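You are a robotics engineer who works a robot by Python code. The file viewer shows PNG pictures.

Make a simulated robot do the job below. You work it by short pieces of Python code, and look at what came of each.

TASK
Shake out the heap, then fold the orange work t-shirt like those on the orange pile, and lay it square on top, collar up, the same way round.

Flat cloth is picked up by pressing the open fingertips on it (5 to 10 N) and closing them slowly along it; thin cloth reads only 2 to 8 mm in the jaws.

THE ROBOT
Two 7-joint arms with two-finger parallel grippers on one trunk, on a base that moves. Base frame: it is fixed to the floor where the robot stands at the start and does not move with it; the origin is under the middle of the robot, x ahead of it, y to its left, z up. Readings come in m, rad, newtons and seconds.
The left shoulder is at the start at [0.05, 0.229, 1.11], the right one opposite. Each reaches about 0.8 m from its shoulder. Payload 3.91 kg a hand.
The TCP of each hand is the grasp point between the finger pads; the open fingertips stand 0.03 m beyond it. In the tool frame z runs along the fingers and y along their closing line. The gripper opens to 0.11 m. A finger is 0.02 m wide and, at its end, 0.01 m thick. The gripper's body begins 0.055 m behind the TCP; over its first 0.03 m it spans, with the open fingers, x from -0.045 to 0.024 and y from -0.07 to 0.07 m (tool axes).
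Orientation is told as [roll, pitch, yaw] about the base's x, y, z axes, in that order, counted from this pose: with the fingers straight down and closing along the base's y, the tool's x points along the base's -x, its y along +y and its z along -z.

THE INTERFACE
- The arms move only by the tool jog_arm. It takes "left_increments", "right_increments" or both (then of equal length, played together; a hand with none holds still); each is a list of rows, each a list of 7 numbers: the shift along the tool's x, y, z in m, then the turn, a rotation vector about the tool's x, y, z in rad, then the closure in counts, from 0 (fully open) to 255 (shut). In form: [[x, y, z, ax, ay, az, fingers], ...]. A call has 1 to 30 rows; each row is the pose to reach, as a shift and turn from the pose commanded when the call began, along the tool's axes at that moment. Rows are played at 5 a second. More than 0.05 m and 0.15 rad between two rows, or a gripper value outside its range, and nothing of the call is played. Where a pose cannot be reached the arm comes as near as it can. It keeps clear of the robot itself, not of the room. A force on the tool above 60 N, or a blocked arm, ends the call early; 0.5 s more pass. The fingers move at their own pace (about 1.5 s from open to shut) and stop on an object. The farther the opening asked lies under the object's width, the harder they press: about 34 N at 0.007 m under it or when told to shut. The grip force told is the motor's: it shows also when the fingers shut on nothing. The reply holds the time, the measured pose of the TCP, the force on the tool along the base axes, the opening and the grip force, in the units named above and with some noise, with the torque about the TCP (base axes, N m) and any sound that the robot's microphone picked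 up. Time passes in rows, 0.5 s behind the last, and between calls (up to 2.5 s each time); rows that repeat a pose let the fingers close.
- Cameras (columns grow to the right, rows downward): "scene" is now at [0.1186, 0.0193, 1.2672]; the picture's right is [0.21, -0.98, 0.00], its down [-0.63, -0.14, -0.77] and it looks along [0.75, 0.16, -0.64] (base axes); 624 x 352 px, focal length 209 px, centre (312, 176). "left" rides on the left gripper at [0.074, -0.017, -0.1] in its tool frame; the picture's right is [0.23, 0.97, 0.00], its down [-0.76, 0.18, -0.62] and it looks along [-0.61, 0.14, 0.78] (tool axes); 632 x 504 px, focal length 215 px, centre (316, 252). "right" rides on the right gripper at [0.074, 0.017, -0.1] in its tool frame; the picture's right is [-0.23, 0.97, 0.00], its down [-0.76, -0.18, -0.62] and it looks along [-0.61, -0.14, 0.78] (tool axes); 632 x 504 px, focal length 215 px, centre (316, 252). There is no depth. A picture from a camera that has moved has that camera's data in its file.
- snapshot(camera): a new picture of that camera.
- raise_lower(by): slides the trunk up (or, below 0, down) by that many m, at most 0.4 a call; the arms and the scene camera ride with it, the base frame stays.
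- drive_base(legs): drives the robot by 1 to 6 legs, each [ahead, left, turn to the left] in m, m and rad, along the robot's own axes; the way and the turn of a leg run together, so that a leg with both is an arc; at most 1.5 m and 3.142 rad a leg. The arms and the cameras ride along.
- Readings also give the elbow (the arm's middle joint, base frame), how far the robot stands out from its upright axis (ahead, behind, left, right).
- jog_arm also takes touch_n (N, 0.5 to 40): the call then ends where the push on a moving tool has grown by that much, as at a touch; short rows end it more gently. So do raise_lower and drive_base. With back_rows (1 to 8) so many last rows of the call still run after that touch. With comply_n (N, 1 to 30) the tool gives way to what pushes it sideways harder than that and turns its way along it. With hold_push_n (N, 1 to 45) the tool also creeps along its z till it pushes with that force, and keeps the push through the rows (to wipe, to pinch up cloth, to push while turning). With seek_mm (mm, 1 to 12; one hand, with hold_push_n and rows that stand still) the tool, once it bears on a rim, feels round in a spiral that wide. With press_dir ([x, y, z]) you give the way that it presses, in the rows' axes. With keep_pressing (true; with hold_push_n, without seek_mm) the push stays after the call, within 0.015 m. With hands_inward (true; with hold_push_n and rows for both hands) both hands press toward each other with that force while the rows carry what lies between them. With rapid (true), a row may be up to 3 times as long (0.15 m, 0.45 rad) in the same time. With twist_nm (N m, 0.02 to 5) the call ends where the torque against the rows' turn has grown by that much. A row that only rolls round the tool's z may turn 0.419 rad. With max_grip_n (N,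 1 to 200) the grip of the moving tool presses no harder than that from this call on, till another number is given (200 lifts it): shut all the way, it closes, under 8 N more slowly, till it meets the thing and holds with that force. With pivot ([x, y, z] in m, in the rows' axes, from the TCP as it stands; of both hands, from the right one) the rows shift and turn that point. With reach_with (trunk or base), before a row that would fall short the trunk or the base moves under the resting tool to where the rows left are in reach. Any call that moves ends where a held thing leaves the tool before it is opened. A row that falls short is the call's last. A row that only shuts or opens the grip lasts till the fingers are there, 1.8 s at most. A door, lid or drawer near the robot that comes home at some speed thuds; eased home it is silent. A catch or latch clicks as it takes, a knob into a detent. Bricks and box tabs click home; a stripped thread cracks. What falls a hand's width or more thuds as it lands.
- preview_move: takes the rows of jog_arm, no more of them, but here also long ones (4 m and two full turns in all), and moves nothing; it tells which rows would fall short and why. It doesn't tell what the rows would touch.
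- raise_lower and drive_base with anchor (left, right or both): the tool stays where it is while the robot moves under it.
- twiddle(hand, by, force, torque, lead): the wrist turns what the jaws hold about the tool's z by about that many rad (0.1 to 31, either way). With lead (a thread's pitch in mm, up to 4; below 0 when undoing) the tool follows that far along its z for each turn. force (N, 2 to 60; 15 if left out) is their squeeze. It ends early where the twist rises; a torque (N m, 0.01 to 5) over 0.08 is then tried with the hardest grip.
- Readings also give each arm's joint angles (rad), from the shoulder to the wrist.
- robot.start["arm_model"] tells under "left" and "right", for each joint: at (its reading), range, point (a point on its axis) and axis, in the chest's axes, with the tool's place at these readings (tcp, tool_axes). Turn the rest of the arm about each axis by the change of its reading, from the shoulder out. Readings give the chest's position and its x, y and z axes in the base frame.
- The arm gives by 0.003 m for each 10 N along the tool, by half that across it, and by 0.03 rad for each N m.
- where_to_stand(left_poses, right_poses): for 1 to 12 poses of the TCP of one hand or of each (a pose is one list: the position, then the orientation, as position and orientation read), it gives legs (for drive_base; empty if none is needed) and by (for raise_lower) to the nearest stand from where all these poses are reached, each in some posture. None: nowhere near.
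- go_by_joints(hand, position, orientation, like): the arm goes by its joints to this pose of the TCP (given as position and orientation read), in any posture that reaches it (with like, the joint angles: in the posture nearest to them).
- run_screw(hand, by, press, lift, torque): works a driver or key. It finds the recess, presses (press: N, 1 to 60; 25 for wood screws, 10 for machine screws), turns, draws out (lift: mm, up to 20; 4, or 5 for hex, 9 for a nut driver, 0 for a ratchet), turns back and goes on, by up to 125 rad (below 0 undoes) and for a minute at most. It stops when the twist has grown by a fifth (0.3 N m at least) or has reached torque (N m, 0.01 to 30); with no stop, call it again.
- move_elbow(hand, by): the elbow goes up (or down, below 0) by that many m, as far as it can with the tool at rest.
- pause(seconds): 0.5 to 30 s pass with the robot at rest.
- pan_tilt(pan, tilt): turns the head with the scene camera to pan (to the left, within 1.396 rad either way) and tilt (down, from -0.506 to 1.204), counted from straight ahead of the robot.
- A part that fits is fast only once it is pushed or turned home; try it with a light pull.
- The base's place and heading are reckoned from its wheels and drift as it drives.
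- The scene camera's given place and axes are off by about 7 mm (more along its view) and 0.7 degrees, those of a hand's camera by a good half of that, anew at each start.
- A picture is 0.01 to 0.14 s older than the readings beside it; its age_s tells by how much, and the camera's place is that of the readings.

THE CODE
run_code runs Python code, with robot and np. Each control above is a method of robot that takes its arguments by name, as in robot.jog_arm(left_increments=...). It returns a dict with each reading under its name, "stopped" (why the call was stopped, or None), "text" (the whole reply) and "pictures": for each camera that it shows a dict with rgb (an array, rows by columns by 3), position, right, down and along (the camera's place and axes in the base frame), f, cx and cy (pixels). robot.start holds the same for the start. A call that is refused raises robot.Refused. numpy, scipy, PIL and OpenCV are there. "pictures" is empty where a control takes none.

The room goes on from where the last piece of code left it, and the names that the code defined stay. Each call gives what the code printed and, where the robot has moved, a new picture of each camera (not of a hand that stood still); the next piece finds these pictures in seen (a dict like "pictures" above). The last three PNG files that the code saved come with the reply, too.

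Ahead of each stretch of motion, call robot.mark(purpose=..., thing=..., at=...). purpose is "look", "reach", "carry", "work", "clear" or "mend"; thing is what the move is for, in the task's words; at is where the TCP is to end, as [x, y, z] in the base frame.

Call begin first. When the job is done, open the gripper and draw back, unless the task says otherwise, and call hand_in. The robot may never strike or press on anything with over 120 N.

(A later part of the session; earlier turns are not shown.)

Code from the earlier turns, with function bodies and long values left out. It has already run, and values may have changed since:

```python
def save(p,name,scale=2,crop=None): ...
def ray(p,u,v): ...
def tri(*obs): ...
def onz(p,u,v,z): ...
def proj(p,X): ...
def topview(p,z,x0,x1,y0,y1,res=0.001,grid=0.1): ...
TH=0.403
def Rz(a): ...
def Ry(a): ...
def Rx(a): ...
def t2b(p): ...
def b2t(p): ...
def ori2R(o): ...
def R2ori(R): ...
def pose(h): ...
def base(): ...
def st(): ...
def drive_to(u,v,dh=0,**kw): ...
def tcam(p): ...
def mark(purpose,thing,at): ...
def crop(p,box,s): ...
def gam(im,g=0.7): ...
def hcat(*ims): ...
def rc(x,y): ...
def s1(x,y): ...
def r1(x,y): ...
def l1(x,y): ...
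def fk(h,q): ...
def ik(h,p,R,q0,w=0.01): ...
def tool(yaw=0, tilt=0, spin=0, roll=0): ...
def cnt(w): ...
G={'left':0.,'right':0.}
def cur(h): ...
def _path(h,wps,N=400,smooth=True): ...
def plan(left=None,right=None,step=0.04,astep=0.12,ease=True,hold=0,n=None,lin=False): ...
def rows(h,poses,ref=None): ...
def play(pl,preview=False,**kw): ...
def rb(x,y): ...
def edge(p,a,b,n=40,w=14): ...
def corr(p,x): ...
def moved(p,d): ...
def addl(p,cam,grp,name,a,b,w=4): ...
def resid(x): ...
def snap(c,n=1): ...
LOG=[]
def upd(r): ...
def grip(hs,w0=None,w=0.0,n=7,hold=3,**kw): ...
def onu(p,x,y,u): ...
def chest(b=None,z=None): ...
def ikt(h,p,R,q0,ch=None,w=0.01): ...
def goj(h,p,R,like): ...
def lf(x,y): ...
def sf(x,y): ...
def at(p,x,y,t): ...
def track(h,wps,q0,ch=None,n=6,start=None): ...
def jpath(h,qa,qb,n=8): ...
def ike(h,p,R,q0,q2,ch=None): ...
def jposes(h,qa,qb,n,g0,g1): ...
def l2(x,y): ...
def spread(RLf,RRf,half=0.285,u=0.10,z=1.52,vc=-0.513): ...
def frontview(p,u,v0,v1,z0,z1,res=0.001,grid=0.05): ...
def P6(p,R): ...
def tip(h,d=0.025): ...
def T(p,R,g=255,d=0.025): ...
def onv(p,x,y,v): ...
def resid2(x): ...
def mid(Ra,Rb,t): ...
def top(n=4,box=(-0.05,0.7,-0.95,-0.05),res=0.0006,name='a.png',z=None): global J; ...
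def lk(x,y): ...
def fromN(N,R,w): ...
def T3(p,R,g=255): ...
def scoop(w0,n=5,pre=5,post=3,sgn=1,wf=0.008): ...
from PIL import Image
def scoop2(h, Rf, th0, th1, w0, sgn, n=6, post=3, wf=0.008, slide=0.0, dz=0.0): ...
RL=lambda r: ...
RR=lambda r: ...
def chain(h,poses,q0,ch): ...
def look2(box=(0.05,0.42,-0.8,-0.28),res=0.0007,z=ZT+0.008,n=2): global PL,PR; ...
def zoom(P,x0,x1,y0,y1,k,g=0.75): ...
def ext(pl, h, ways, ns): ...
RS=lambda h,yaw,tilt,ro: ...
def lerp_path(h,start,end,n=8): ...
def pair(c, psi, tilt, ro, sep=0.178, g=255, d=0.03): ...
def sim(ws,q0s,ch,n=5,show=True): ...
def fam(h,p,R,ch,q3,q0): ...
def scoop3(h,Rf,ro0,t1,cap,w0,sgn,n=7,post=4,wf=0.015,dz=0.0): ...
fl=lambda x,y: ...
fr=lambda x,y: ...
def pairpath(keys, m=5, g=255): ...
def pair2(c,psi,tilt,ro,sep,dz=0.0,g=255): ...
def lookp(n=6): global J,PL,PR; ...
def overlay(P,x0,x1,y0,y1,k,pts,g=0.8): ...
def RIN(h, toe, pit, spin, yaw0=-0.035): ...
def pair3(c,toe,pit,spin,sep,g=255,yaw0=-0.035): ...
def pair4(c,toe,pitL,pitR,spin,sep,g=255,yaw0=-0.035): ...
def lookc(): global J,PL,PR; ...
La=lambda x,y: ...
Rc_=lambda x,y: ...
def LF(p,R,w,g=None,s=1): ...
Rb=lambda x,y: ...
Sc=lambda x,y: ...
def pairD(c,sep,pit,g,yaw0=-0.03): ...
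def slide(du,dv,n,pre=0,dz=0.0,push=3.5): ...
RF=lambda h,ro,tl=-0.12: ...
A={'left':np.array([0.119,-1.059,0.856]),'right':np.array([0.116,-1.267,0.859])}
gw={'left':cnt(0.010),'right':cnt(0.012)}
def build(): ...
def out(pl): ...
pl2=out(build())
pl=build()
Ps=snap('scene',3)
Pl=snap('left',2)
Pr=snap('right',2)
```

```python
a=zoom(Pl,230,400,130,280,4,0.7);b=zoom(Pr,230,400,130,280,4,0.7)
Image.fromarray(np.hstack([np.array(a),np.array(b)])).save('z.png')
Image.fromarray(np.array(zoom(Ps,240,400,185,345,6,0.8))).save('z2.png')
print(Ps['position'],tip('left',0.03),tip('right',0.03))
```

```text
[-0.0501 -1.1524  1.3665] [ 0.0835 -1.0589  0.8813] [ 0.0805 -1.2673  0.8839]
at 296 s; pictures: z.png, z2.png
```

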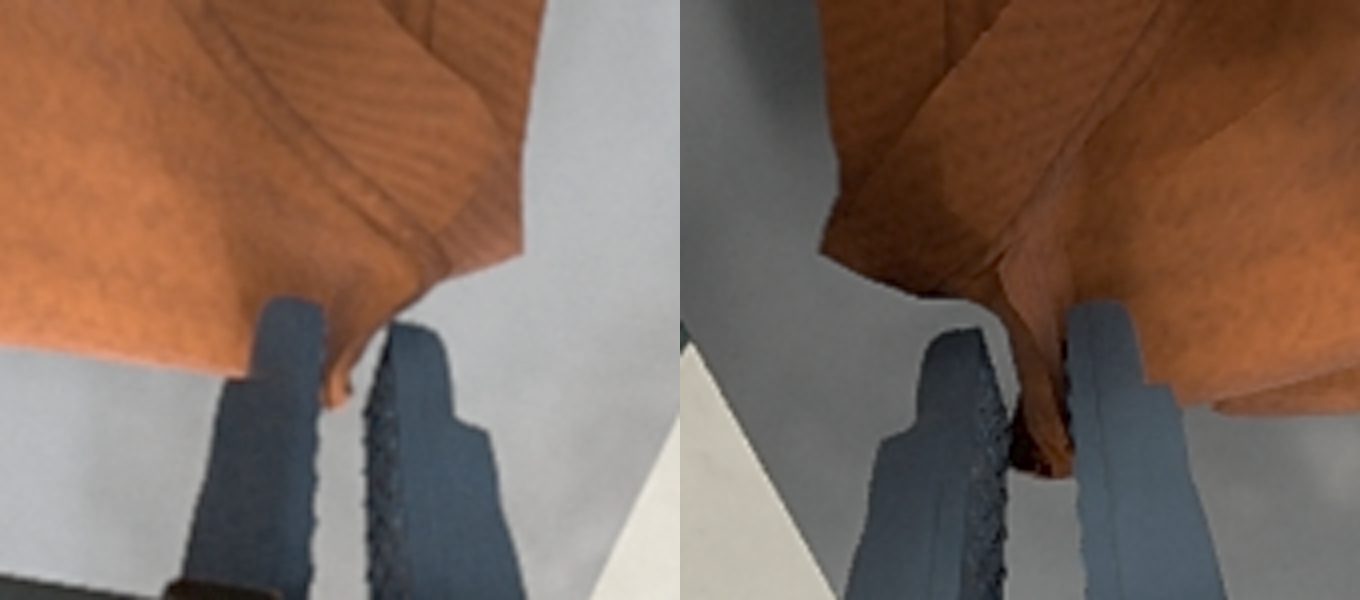

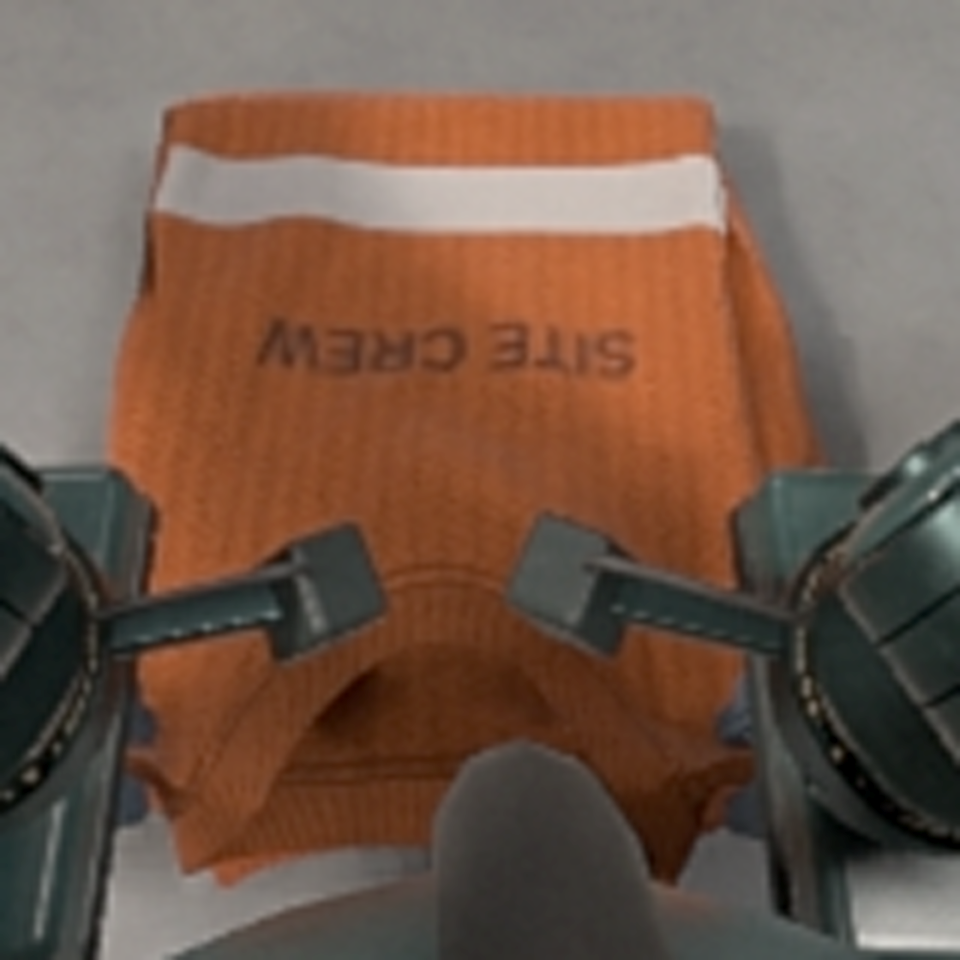

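```python
print('L neck',tri((Pl,360.5,193),(Ps,270.8,330.5)))
print('R neck',tri((Pr,265,193),(Ps,353.3,331.7)))
print('W',tri((Pl,104,113),(Ps,240+262/6,185+365/6)))
print('S',tri((Pr,535,118),(Ps,240+634/6,185+355/6)))
for z in(0.85,0.86,0.87,0.88):
    print(z,onz(Ps,268,202.2,z),onz(Ps,358.7,202.2,z))
Image.fromarray(np.hstack([zoom(Pl,0,420,0,260,2,0.7)[:, :],zoom(Pr,212,632,0,260,2,0.7)])).save('z.png')
```

```text
L neck (array([ 0.0602, -1.0789,  0.8664]), [6.966046163827743e-05, 6.966046163833874e-05])
R neck (array([ 0.0554, -1.2432,  0.8624]), [0.0014365464473187614, 0.0014365464473185437])
W (array([ 0.2478, -1.0901,  0.8584]), [0.0006719720301751433, 0.0006719720301749981])
S (array([ 0.2381, -1.2518,  0.877 ]), [0.00037428260287260067, 0.0003742826028728449])
0.85 [ 0.4111 -1.0254  0.85  ] [ 0.4053 -1.3235  0.85  ]
0.86 [ 0.4021 -1.0279  0.86  ] [ 0.3965 -1.3201  0.86  ]
0.87 [ 0.3932 -1.0303  0.87  ] [ 0.3877 -1.3168  0.87  ]
0.88 [ 0.3843 -1.0328  0.88  ] [ 0.3788 -1.3135  0.88  ]
at 296 s; pictures: z.png
```

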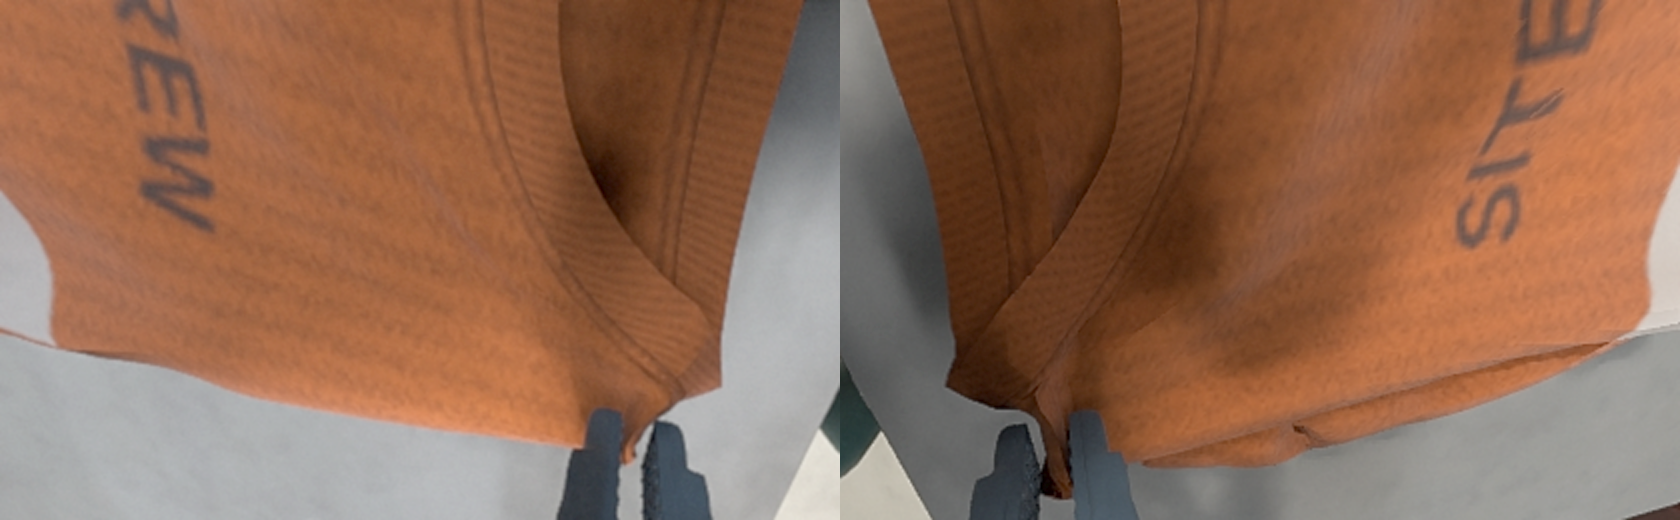

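```python
pl={}
B={'left':np.array([0.106,-1.059,0.864]),'right':np.array([0.106,-1.267,0.867])}
for h in('left','right'):
    p0,R0=cur(h)
    pl[h]=[(p0,R0,255)]*3
    ext(pl,h,[T(B[h],RF(h,-0.22,-0.06),255,0.03)],[5])
play(pl,preview=True)
mark('mend','orange work t-shirt: shoulders back level with the pile',pl['left'][-1][0])
r=play(pl);st()
def look():
    global Ps,Pl,Pr
    Ps=snap('scene',3);Pl=snap('left',2);Pr=snap('right',2)
    Image.fromarray(np.hstack([zoom(Pl,0,420,0,260,2,0.7)[:, :],zoom(Pr,212,632,0,260,2,0.7)])).save('z.png')
    Image.fromarray(topview(Ps,0.86,-0.02,0.52,-1.45,-0.88,0.0007,0.05)).save('t.png')
look()
```

```text
8 rows: every row is in reach
Traceback (most recent call last):
  File "code150", line 9, in <module>
    r=play(pl);st()
  File "code9", line 53, in play
    r=upd(robot.jog_arm(**{h+'_increments':rows(h,ps[i:i+30]) for h,ps in pl.items()},**kw))
          ~~~~~~~~~~~~~^^^^^^^^^^^^^^^^^^^^^^^^^^^^^^^^^^^^^^^^^^^^^^^^^^^^^^^^^^^^^^^^^^^^
Refused: row 1 steps farther than a row can; nothing moved
at 296 s; pictures: scene
```

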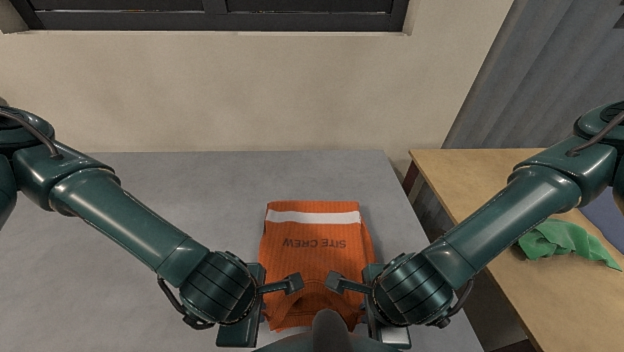

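```python
print(np.round(rows('left',pl['left']),4));print(np.round(rows('right',pl['right']),4))
```

```text
[[  0.       0.       0.      -0.0809   0.0877  -0.1194 255.    ]
 [  0.       0.       0.      -0.0809   0.0877  -0.1194 255.    ]
 [  0.       0.       0.      -0.0809   0.0877  -0.1194 255.    ]
 [  0.0004  -0.0028   0.0044  -0.0508   0.0707  -0.4249 255.    ]
 [  0.0009  -0.0057   0.0088  -0.0194   0.0522  -0.7302 255.    ]
 [  0.0013  -0.0085   0.0131   0.0136   0.0322  -1.0352 255.    ]
 [  0.0017  -0.0114   0.0175   0.0482   0.0106  -1.3399 255.    ]
 [  0.0022  -0.0142   0.0219   0.0845  -0.0128  -1.6444 255.    ]]
[[  0.       0.       0.       0.0251  -0.0686  -1.6365 255.    ]
 [  0.       0.       0.       0.0251  -0.0686  -1.6365 255.    ]
 [  0.       0.       0.       0.0251  -0.0686  -1.6365 255.    ]
 [  0.0016   0.0048   0.0037   0.0038  -0.0535  -1.3085 255.    ]
 [  0.0031   0.0096   0.0073  -0.016   -0.0386  -0.9805 255.    ]
 [  0.0047   0.0144   0.011   -0.0345  -0.0238  -0.6524 255.    ]
 [  0.0062   0.0193   0.0147  -0.0517  -0.0091  -0.3242 255.    ]
 [  0.0078   0.0241   0.0184  -0.0677   0.0055   0.0041 255.    ]]
at 296 s; pictures: none, as the robot has not moved
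```

```python
R0=np.diag([-1.,1,-1])
st()
def build2():
    pl={}
    for h in('left','right'):
        p,R=cur(h)
        pl[h]=[(p,R,255)]*3
        ext(pl,h,[T(B[h],RF(h,-0.22,-0.06),255,0.03)],[5])
    return pl
pl=build2()
print(np.round(rows('left',pl['left']),4));print(np.round(rows('right',pl['right']),4))
```

```text
t 295.4 stopped None base [-0.1728 -1.158  -0.024 ] chest z 1.1972 out [0.39, 0.3, 0.44, 0.43]
left [ 0.0792 -1.057   0.9109] z [ 0.14 -0.06 -0.99] y [-0.99  0.05 -0.15] F [ 0.3  0.3 -0.2] open 0.0099 g 0.3 
    q [1.709, 0.538, -2.18, 2.513, -2.124, 1.18, 0.494] elb [ 0.16 -0.79  1.22]
right [ 0.0758 -1.2689  0.9135] z [ 0.15  0.05 -0.99] y [ 0.99 -0.07  0.15] F [ 0.2  0.2 -0.4] open 0.0128 g 0.0 
    q [1.747, 0.494, -2.196, 2.505, -2.107, 1.154, 0.576] elb [ 0.14 -1.53  1.24]
[[  0.       0.       0.       0.       0.       0.     255.    ]
 [  0.       0.       0.       0.       0.       0.     255.    ]
 [  0.       0.       0.       0.       0.       0.     255.    ]
 [ -0.0004  -0.0035   0.0041   0.0146   0.0008   0.0001 255.    ]
 [ -0.0009  -0.007    0.0081   0.0292   0.0017   0.0002 255.    ]
 [ -0.0013  -0.0105   0.0122   0.0438   0.0025   0.0003 255.    ]
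 [ -0.0018  -0.014    0.0163   0.0583   0.0033   0.0004 255.    ]
 [ -0.0022  -0.0175   0.0204   0.0729   0.0042   0.0005 255.    ]]
[[  0.       0.       0.       0.       0.       0.     255.    ]
 [  0.       0.       0.       0.       0.       0.     255.    ]
 [  0.       0.       0.       0.       0.       0.     255.    ]
 [  0.0001   0.0041   0.0041  -0.0136  -0.0005  -0.0003 255.    ]
 [  0.0003   0.0082   0.0083  -0.0272  -0.0011  -0.0007 255.    ]
 [  0.0004   0.0123   0.0124  -0.0408  -0.0016  -0.001  255.    ]
 [  0.0006   0.0164   0.0166  -0.0543  -0.0022  -0.0014 255.    ]
 [  0.0007   0.0206   0.0207  -0.0679  -0.0027  -0.0017 255.    ]]
at 296 s; pictures: none, as the robot has not moved
```

```python
def look():
    global Ps,Pl,Pr
    Ps=snap('scene',3);Pl=snap('left',2);Pr=snap('right',2)
    Image.fromarray(np.hstack([zoom(Pl,0,420,0,260,2,0.7)[:, :],zoom(Pr,212,632,0,260,2,0.7)])).save('z.png')
    Image.fromarray(topview(Ps,0.86,-0.02,0.52,-1.45,-0.88,0.0007,0.05)).save('t.png')
mark('mend','orange work t-shirt: shoulders back level with the pile',pl['left'][-1][0])
r=play(pl);st()
look()
```

```text
["left joints allow a turn about the tool's z of: [3.84, -3.491]", "right joints allow a turn about the tool's z of: [3.316, -4.014]"]
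t 302.9 stopped None base [-0.1728 -1.158  -0.024 ] chest z 1.1972 out [0.4, 0.3, 0.45, 0.43]
left [ 0.0991 -1.0566  0.8934] z [ 0.21 -0.07 -0.97] y [-0.98  0.04 -0.22] F [-0.1  0.4  0.4] open 0.0038 g 13.8 
    q [1.665, 0.543, -2.222, 2.466, -2.257, 1.182, 0.496] elb [ 0.16 -0.79  1.21]
right [ 0.0994 -1.2681  0.896 ] z [ 0.22  0.04 -0.97] y [ 0.97 -0.07  0.22] F [-0.2  0.2 -0.2] open 0.005 g 34.2 
    q [1.703, 0.478, -2.227, 2.438, -2.211, 1.169, 0.581] elb [ 0.15 -1.52  1.22]
at 303 s; pictures: scene, right, left, z.png, t.png
```

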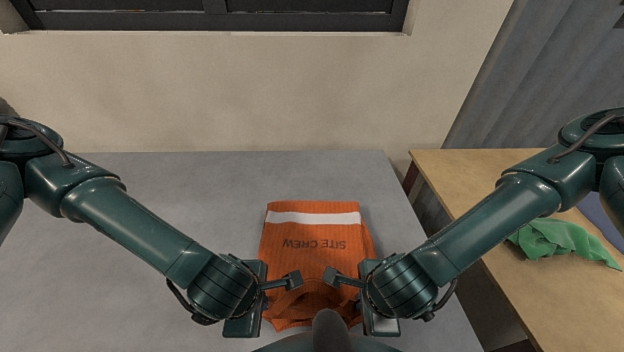

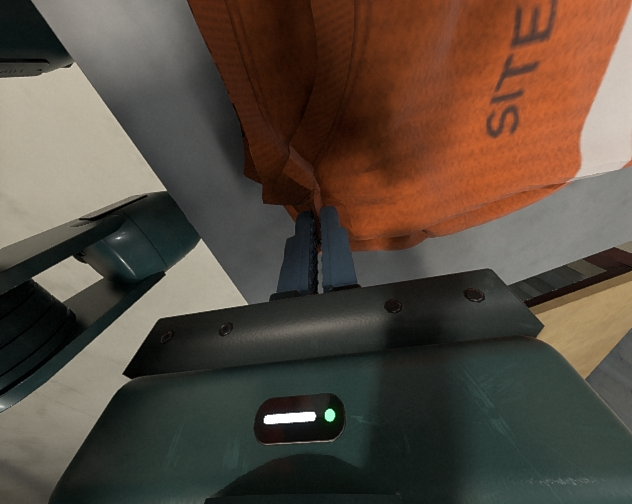

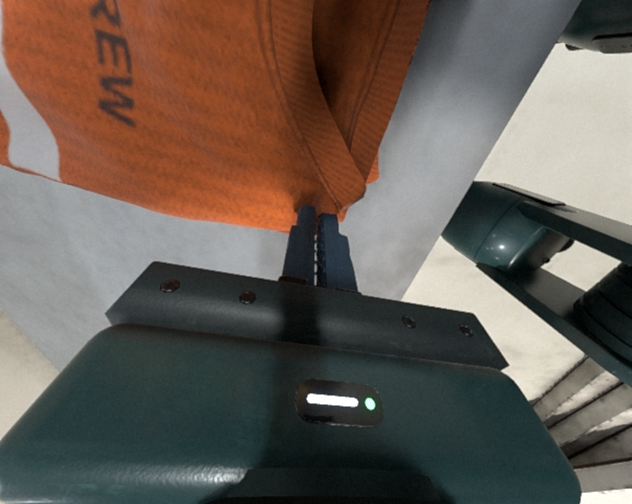

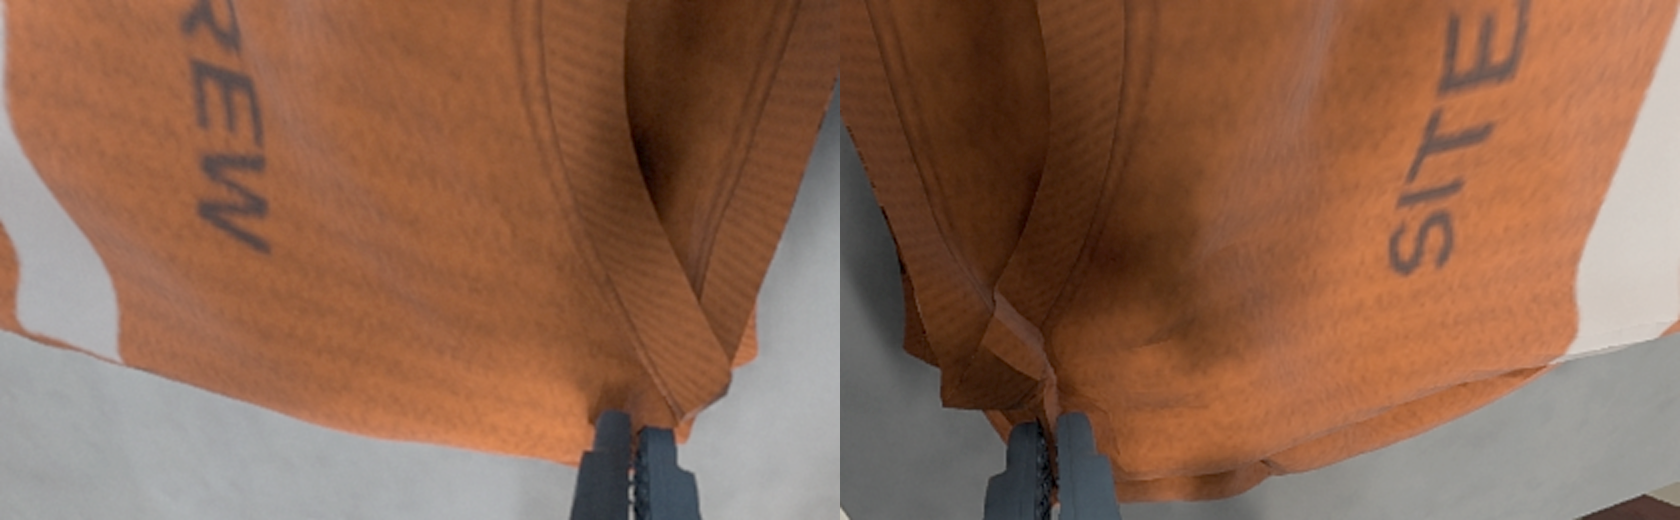

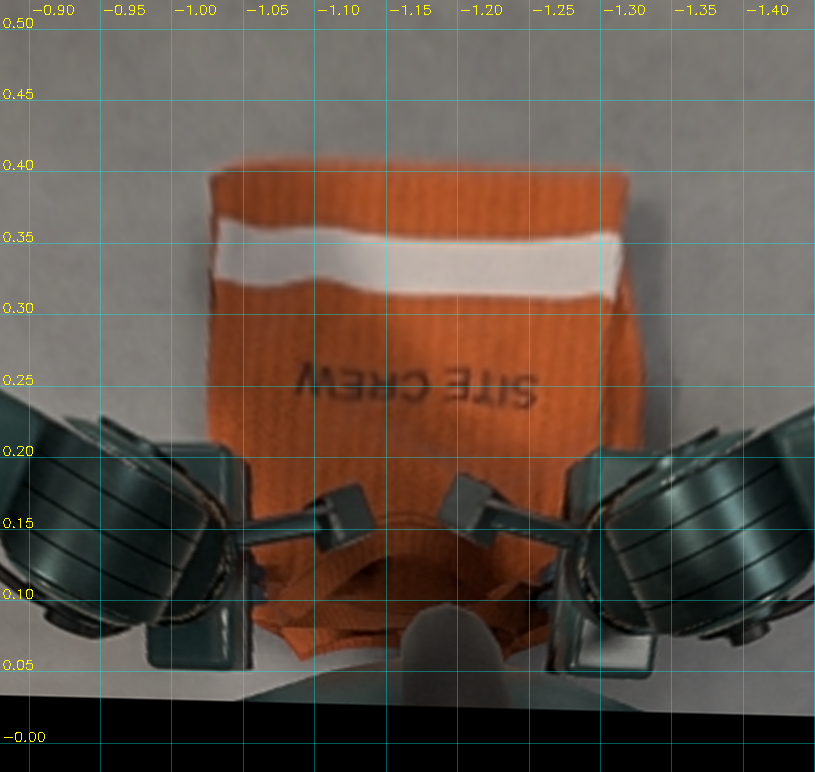

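```python
def lp(L,h):
    p=b2t(L[h+'_position']);R=Rz(TH).T@ori2R(L[h+'_orientation']);return p+0.03*R[:,2],R
print([k for k in LOG[-1].keys()])
for L in LOG[-22:]:
    s='t %.1f '%L['time']
    for h in('left','right'):
        p,R=lp(L,h)
        s+=' | %s z%s y%s o%.4f F%s'%(np.round(p,3),np.round(R[:,2],2),np.round(R[:,1],2),L[h+'_opening'] if h+'_opening' in L else -1,np.round(L.get(h+'_force',[0,0,0]),1))
    print(s)
```

```text
['stopped', 'text', 'time', 'left_position', 'left_orientation', 'left_ft_force', 'left_moment', 'left_opening', 'left_grip_force', 'left_joint angles', 'left_elbow', 'right_position', 'right_orientation', 'right_ft_force', 'right_moment', 'right_opening', 'right_grip_force', 'right_joint angles', 'right_elbow', "left joints allow a turn about the tool's z of", "right joints allow a turn about the tool's z of", 'trunk travel left (down, up)', 'robot x, y, heading', 'stands out', 'chest position', 'chest axes', 'head pan, tilt']
t 238.8  | [ 0.136 -1.043  0.864] z[ 0.11 -0.92 -0.37] y[-0.13  0.36 -0.92] o0.0130 F[0 0 0] | [ 0.128 -1.279  0.865] z[ 0.16  0.85 -0.5 ] y[0.17 0.47 0.87] o0.0124 F[0 0 0]
t 241.9  | [ 0.151 -1.088  0.883] z[ 0.19 -0.92 -0.35] y[-0.15  0.32 -0.93] o0.0374 F[0 0 0] | [ 0.128 -1.279  0.864] z[ 0.16  0.85 -0.5 ] y[0.17 0.47 0.87] o0.0124 F[0 0 0]
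t 245.4  | [ 0.144 -1.087  0.867] z[ 0.11 -0.63 -0.77] y[-0.21  0.74 -0.63] o0.0041 F[0 0 0] | [ 0.128 -1.279  0.864] z[ 0.16  0.85 -0.5 ] y[0.17 0.47 0.87] o0.0124 F[0 0 0]
t 247.7  | [ 0.139 -1.058  0.865] z[ 0.1  -0.85 -0.52] y[-0.13  0.51 -0.85] o0.0041 F[0 0 0] | [ 0.128 -1.279  0.864] z[ 0.16  0.85 -0.5 ] y[0.17 0.47 0.87] o0.0124 F[0 0 0]
t 251.8  | [ 0.138 -0.98   0.907] z[ 0.27 -0.83 -0.48] y[-0.31  0.4  -0.86] o0.0506 F[0 0 0] | [ 0.132 -1.36   0.905] z[ 0.25  0.8  -0.55] y[0.31 0.47 0.82] o0.0506 F[0 0 0]
t 255.3  | [ 0.138 -0.98   1.156] z[ 0.27 -0.83 -0.48] y[-0.31  0.4  -0.86] o0.0506 F[0 0 0] | [ 0.132 -1.36   1.154] z[ 0.25  0.8  -0.55] y[0.31 0.47 0.82] o0.0506 F[0 0 0]
t 257.2  | [ 0.314 -0.987  1.156] z[ 0.27 -0.84 -0.48] y[-0.31  0.4  -0.86] o0.0506 F[0 0 0] | [ 0.307 -1.367  1.155] z[ 0.25  0.8  -0.55] y[0.31 0.47 0.82] o0.0506 F[0 0 0]
t 260.7  | [ 0.355 -1.081  0.866] z[-0.   -0.03 -1.  ] y[ 0.06  1.   -0.03] o0.0506 F[0 0 0] | [ 0.345 -1.265  0.866] z[-0.    0.03 -1.  ] y[0.05 1.   0.03] o0.0497 F[0 0 0]
t 262.3  | [ 0.356 -1.081  0.859] z[-0.   -0.03 -1.  ] y[ 0.06  1.   -0.03] o0.0506 F[0 0 0] | [ 0.345 -1.265  0.86 ] z[-0.    0.03 -1.  ] y[0.05 1.   0.03] o0.0497 F[0 0 0]
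t 264.5  | [ 0.37  -1.08   0.853] z[-0.01 -0.03 -1.  ] y[ 0.06  1.   -0.03] o0.0506 F[0 0 0] | [ 0.359 -1.262  0.856] z[-0.    0.03 -1.  ] y[0.05 1.   0.03] o0.0497 F[0 0 0]
t 268.2  | [ 0.343 -1.066  0.949] z[-0.15 -0.12 -0.98] y[-0.99  0.07  0.14] o0.0475 F[0 0 0] | [ 0.331 -1.275  0.949] z[-0.14  0.13 -0.98] y[ 0.99 -0.04 -0.15] o0.0497 F[0 0 0]
t 269.5  | [ 0.38  -1.066  0.949] z[-0.15 -0.12 -0.98] y[-0.99  0.07  0.14] o0.0475 F[0 0 0] | [ 0.369 -1.276  0.949] z[-0.14  0.13 -0.98] y[ 0.99 -0.04 -0.14] o0.0497 F[0 0 0]
t 270.8  | [ 0.38  -1.066  0.89 ] z[-0.15 -0.12 -0.98] y[-0.99  0.07  0.14] o0.0475 F[0 0 0] | [ 0.369 -1.276  0.89 ] z[-0.14  0.13 -0.98] y[ 0.99 -0.04 -0.15] o0.0497 F[0 0 0]
t 274.1  | [ 0.364 -1.067  0.854] z[-0.3  -0.1  -0.95] y[-0.95  0.09  0.29] o0.0067 F[0 0 0] | [ 0.353 -1.273  0.857] z[-0.29  0.13 -0.95] y[ 0.96 -0.02 -0.29] o0.0076 F[0 0 0]
t 277.1  | [ 0.436 -1.065  0.861] z[ 0.04 -0.12 -0.99] y[-1.    0.05 -0.04] o0.0031 F[0 0 0] | [ 0.433 -1.275  0.861] z[ 0.06  0.11 -0.99] y[ 1.   -0.06  0.05] o0.0074 F[0 0 0]
t 280.9  | [ 0.164 -1.061  0.923] z[-0.   -0.12 -0.99] y[-1.    0.05 -0.  ] o0.0115 F[0 0 0] | [ 0.165 -1.261  0.925] z[ 0.01  0.12 -0.99] y[ 1.   -0.06  0.  ] o0.0115 F[0 0 0]
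t 283.1  | [ 0.187 -1.063  0.852] z[-0.   -0.03 -1.  ] y[-1.    0.06  0.  ] o0.0115 F[0 0 0] | [ 0.189 -1.266  0.856] z[-0.    0.04 -1.  ] y[ 1.   -0.05 -0.  ] o0.0115 F[0 0 0]
t 285.6  | [ 0.159 -1.062  0.848] z[-0.   -0.03 -1.  ] y[-1.    0.06  0.  ] o0.0117 F[0 0 0] | [ 0.161 -1.265  0.854] z[ 0.    0.04 -1.  ] y[ 1.   -0.05 -0.  ] o0.0117 F[0 0 0]
t 289.1  | [ 0.18  -1.061  0.85 ] z[ 0.24 -0.08 -0.97] y[-0.97  0.04 -0.25] o0.0041 F[0 0 0] | [ 0.174 -1.268  0.855] z[ 0.25  0.04 -0.97] y[ 0.97 -0.07  0.25] o0.0065 F[0 0 0]
t 291.4  | [ 0.131 -1.06   0.861] z[ 0.2  -0.07 -0.98] y[-0.98  0.04 -0.2 ] o0.0040 F[0 0 0] | [ 0.127 -1.267  0.863] z[ 0.2   0.05 -0.98] y[ 0.98 -0.06  0.2 ] o0.0065 F[0 0 0]
t 295.4  | [ 0.083 -1.059  0.881] z[ 0.14 -0.06 -0.99] y[-0.99  0.05 -0.15] o0.0099 F[0 0 0] | [ 0.08  -1.267  0.884] z[ 0.15  0.05 -0.99] y[ 0.99 -0.07  0.15] o0.0128 F[0 0 0]
t 302.9  | [ 0.105 -1.059  0.864] z[ 0.21 -0.07 -0.97] y[-0.98  0.04 -0.22] o0.0038 F[0 0 0] | [ 0.106 -1.267  0.867] z[ 0.22  0.04 -0.97] y[ 0.97 -0.07  0.22] o0.0050 F[0 0 0]
at 303 s; pictures: none, as the robot has not moved
```

```python
def build3():
    pl={}
    for h,v,z,vf,uf in(('left',-1.058,0.862,-1.064,0.385),('right',-1.268,0.865,-1.280,0.380)):
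        p,R=cur(h)
        pl[h]=[(p,R,255)]
        g=cnt(0.045)
        ext(pl,h,[T([0.091,v,z],RF(h,-0.18,-0.06),255,0.03),
                  T([0.089,v,z+0.002],RF(h,-0.15,-0.06),g,0.03),
                  T([0.089,v,z+0.006],RF(h,-0.08,-0.06),g,0.03),
                  T([0.092,v,z+0.045],RF(h,0.08,-0.08),g,0.03),
                  T([0.12,v,z+0.062],RF(h,0.12,-0.10),g,0.03),
                  T([uf-0.02,vf,0.925],RF(h,0.14,-0.12),cnt(0.05),0.03),
                  T([uf,vf,0.912],RF(h,0.14,-0.12),cnt(0.05),0.03)],[3,1,3,3,1,7,2])
        pl[h]=pl[h][1:]
    return pl
pl=build3();r=play(pl,preview=True)
```

```text
20 rows: every row is in reach
at 303 s; pictures: scene
```

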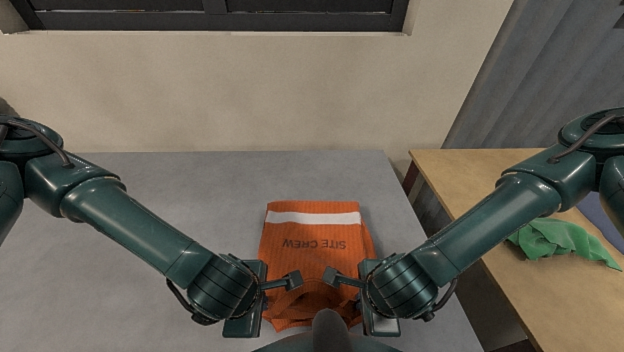

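```python
mark('clear','orange work t-shirt: let go of the shoulders',pl['left'][9][0])
rest={h:pl[h][10:] for h in pl}
r=play({h:pl[h][:10] for h in pl});st();look()
```

```text
["left joints allow a turn about the tool's z of: [2.967, -2.967]", "right joints allow a turn about the tool's z of: [2.793, -3.142]"]
t 305.5 stopped None base [-0.1728 -1.158  -0.024 ] chest z 1.1986 out [0.37, 0.3, 0.47, 0.46]
left [ 0.0948 -1.0563  0.9372] z [-0.08 -0.08 -0.99] y [-1.    0.06  0.07] F [0.1 0.4 0. ] open 0.0452 g 0.1 
    q [1.817, 0.628, -2.126, 2.388, -1.663, 1.056, 0.108] elb [ 0.14 -0.77  1.25]
right [ 0.0942 -1.2704  0.9396] z [-0.07  0.09 -0.99] y [ 1.   -0.05 -0.08] F [ 0.1 -0.3 -0.3] open 0.045 g 0.0 
    q [1.847, 0.595, -2.136, 2.361, -1.628, 1.03, 0.147] elb [ 0.12 -1.56  1.26]
at 305 s; pictures: scene, right, left, z.png, t.png
```

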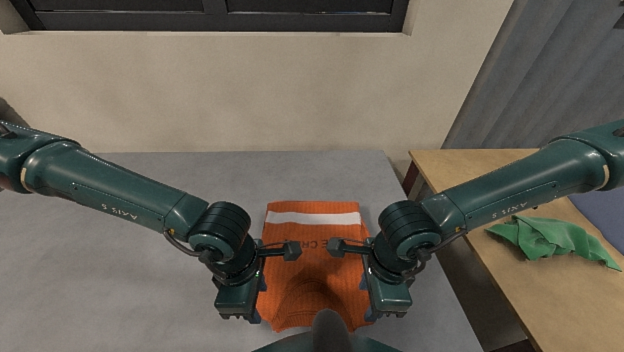

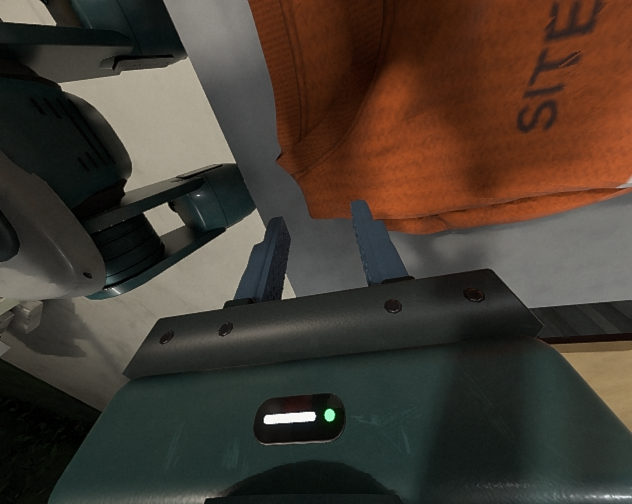

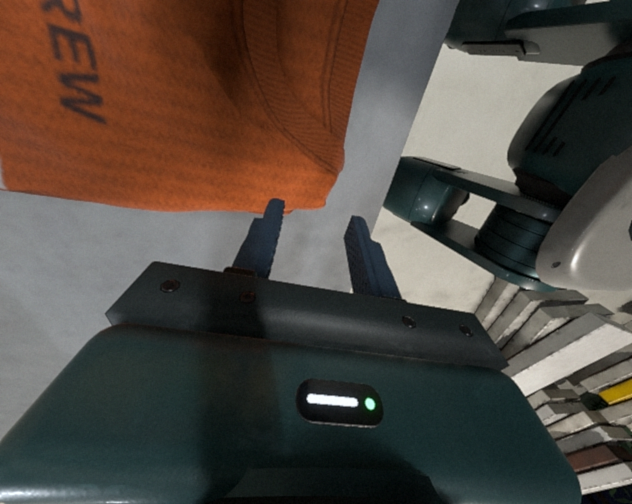

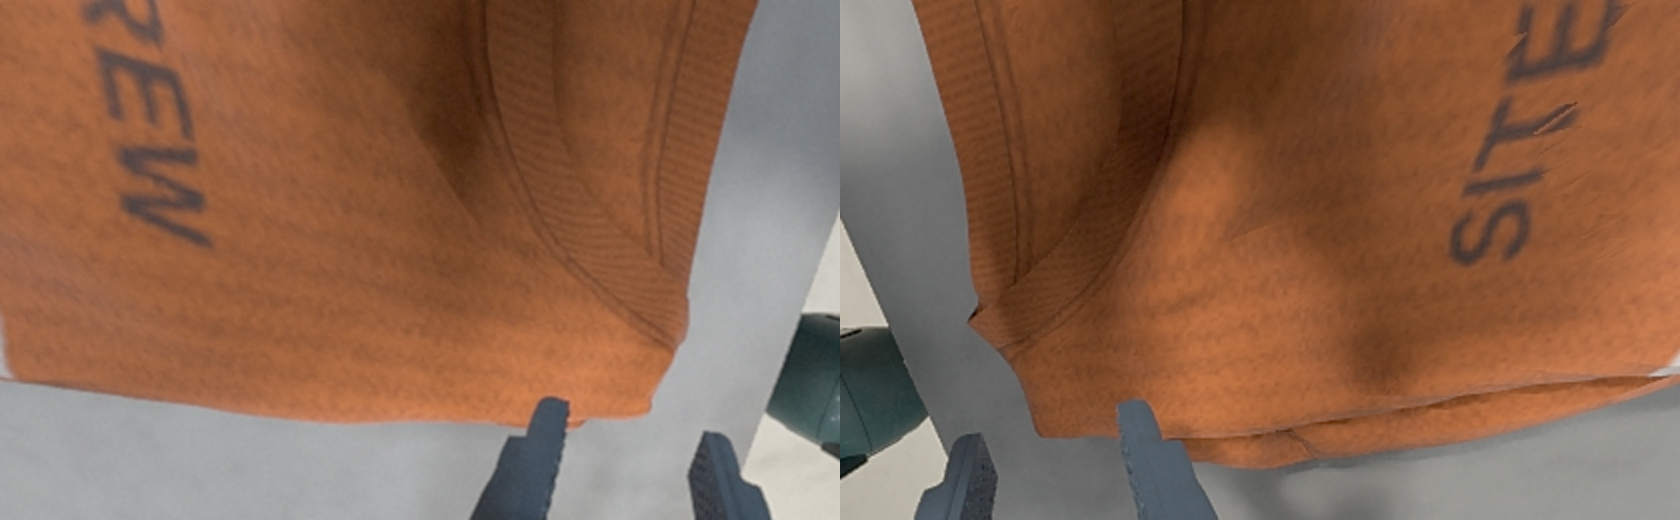

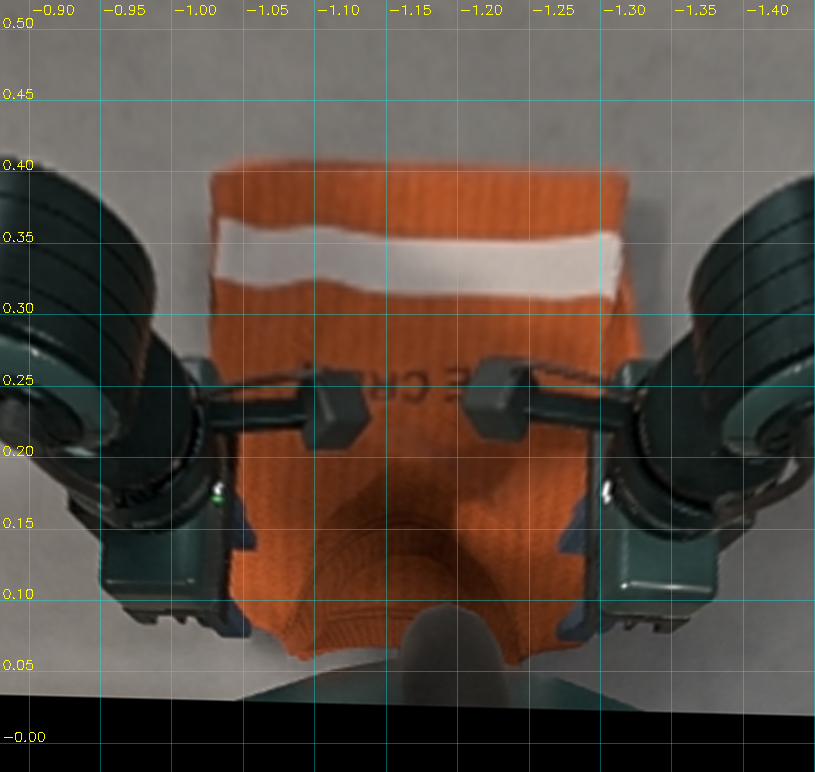

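```python
Ps=snap('scene',6)
Image.fromarray(zoom(Ps,245,385,290,345,9,0.7)).save('z2.png')
a=zoom(Pl,290,380,110,220,7,0.65);b=zoom(Pr,250,340,110,220,7,0.6)
Image.fromarray(np.hstack([a,b])).save('z.png')
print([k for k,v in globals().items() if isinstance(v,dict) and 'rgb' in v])
```

```text
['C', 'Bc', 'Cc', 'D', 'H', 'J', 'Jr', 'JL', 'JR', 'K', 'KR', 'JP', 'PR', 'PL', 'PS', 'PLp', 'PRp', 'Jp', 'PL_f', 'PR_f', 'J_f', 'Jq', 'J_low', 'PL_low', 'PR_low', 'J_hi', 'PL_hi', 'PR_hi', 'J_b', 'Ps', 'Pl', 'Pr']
at 305 s; pictures: z2.png, z.png
```

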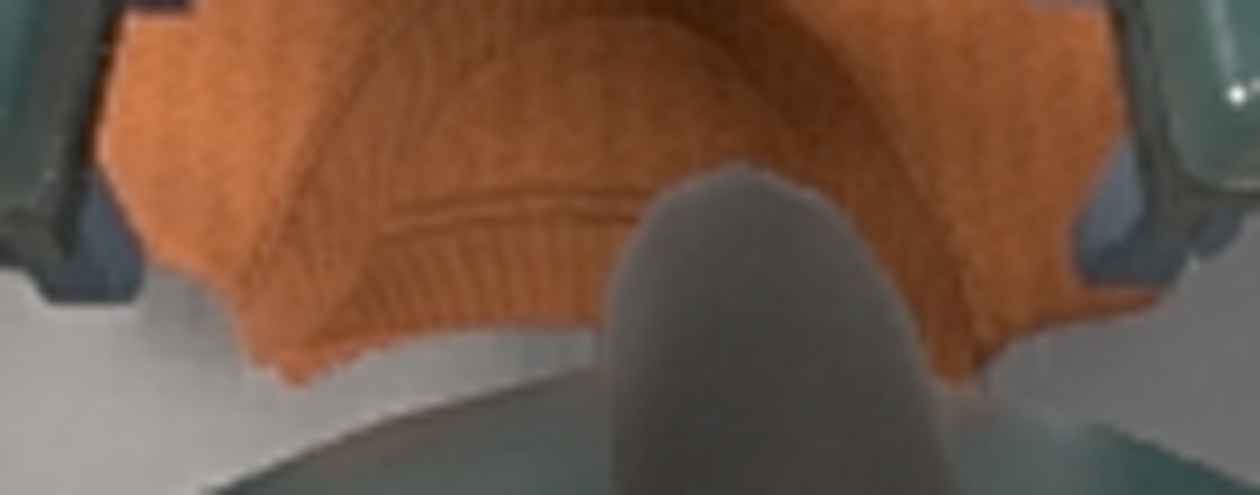

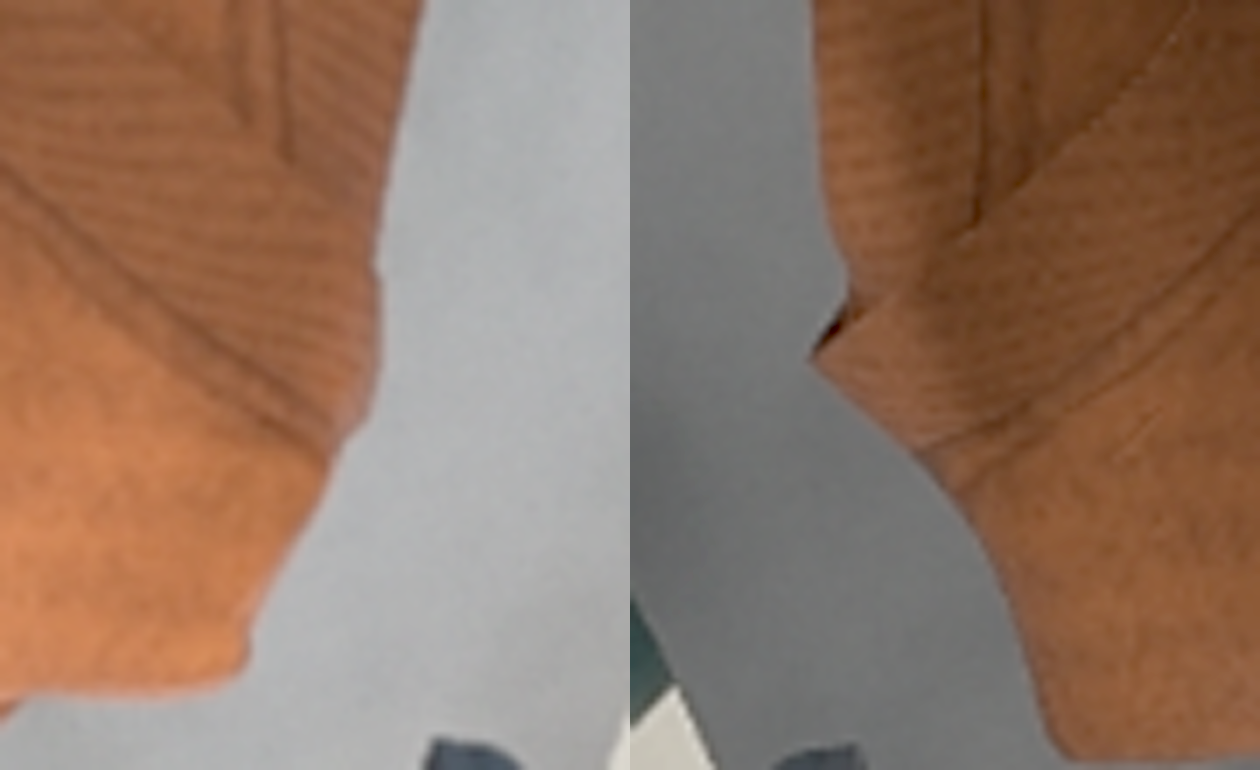

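```python
def build4():
    return plan(left=[T([0.13,-0.99,0.945],RF('left',0.1,-0.1),cnt(0.08),0.03),T([0.19,-0.86,1.0],RF('left',0.12,-0.12),0,0.03)],
                right=[T([0.125,-1.335,0.945],RF('right',0.1,-0.1),cnt(0.08),0.03),T([0.18,-1.47,1.0],RF('right',0.12,-0.12),0,0.03)],step=0.035)
pl=build4();r=play(pl,preview=True)
print([np.round(p[0],3) for p in pl['left']],[round(p[2]) for p in pl['left']])
if 'every row is in reach' in r['text']:
    mark('clear','hands clear of the orange pile',pl['left'][-1][0])
    r=play(pl);st();look()
    Image.fromarray(zoom(Ps,240,400,185,345,6,0.8)).save('z.png')
```

```text
9 rows: every row is in reach
[array([ 0.101, -1.045,  0.944]), array([ 0.113, -1.025,  0.955]), array([ 0.127, -0.999,  0.969]), array([ 0.141, -0.972,  0.982]), array([ 0.154, -0.945,  0.994]), array([ 0.167, -0.918,  1.006]), array([ 0.179, -0.891,  1.017]), array([ 0.189, -0.869,  1.025]), array([ 0.194, -0.857,  1.03 ])] [137, 113, 83, 61, 47, 32, 18, 6, 0]
["left joints allow a turn about the tool's z of: [2.094, -3.84]", "right joints allow a turn about the tool's z of: [3.84, -2.094]"]
t 307.8 stopped None base [-0.1728 -1.158  -0.024 ] chest z 1.1985 out [0.44, 0.3, 0.59, 0.58]
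left [ 0.1941 -0.8566  1.0297] z [-0.12 -0.11 -0.99] y [-0.99  0.07  0.12] F [0.4 0.4 0. ] open 0.11 g 0.2 
    q [2.107, 1.271, -2.121, 2.058, -1.285, 1.487, -0.887] elb [-0.01 -0.64  1.25]
right [ 0.183  -1.4743  1.0304] z [-0.12  0.12 -0.99] y [ 0.99 -0.04 -0.12] F [ 0.   0.  -0.7] open 0.1076 g 0.1 
    q [2.114, 1.237, -2.135, 2.044, -1.269, 1.461, -0.822] elb [-0.03 -1.68  1.25]
at 308 s; pictures: scene, right, left, t.png, z.png
```

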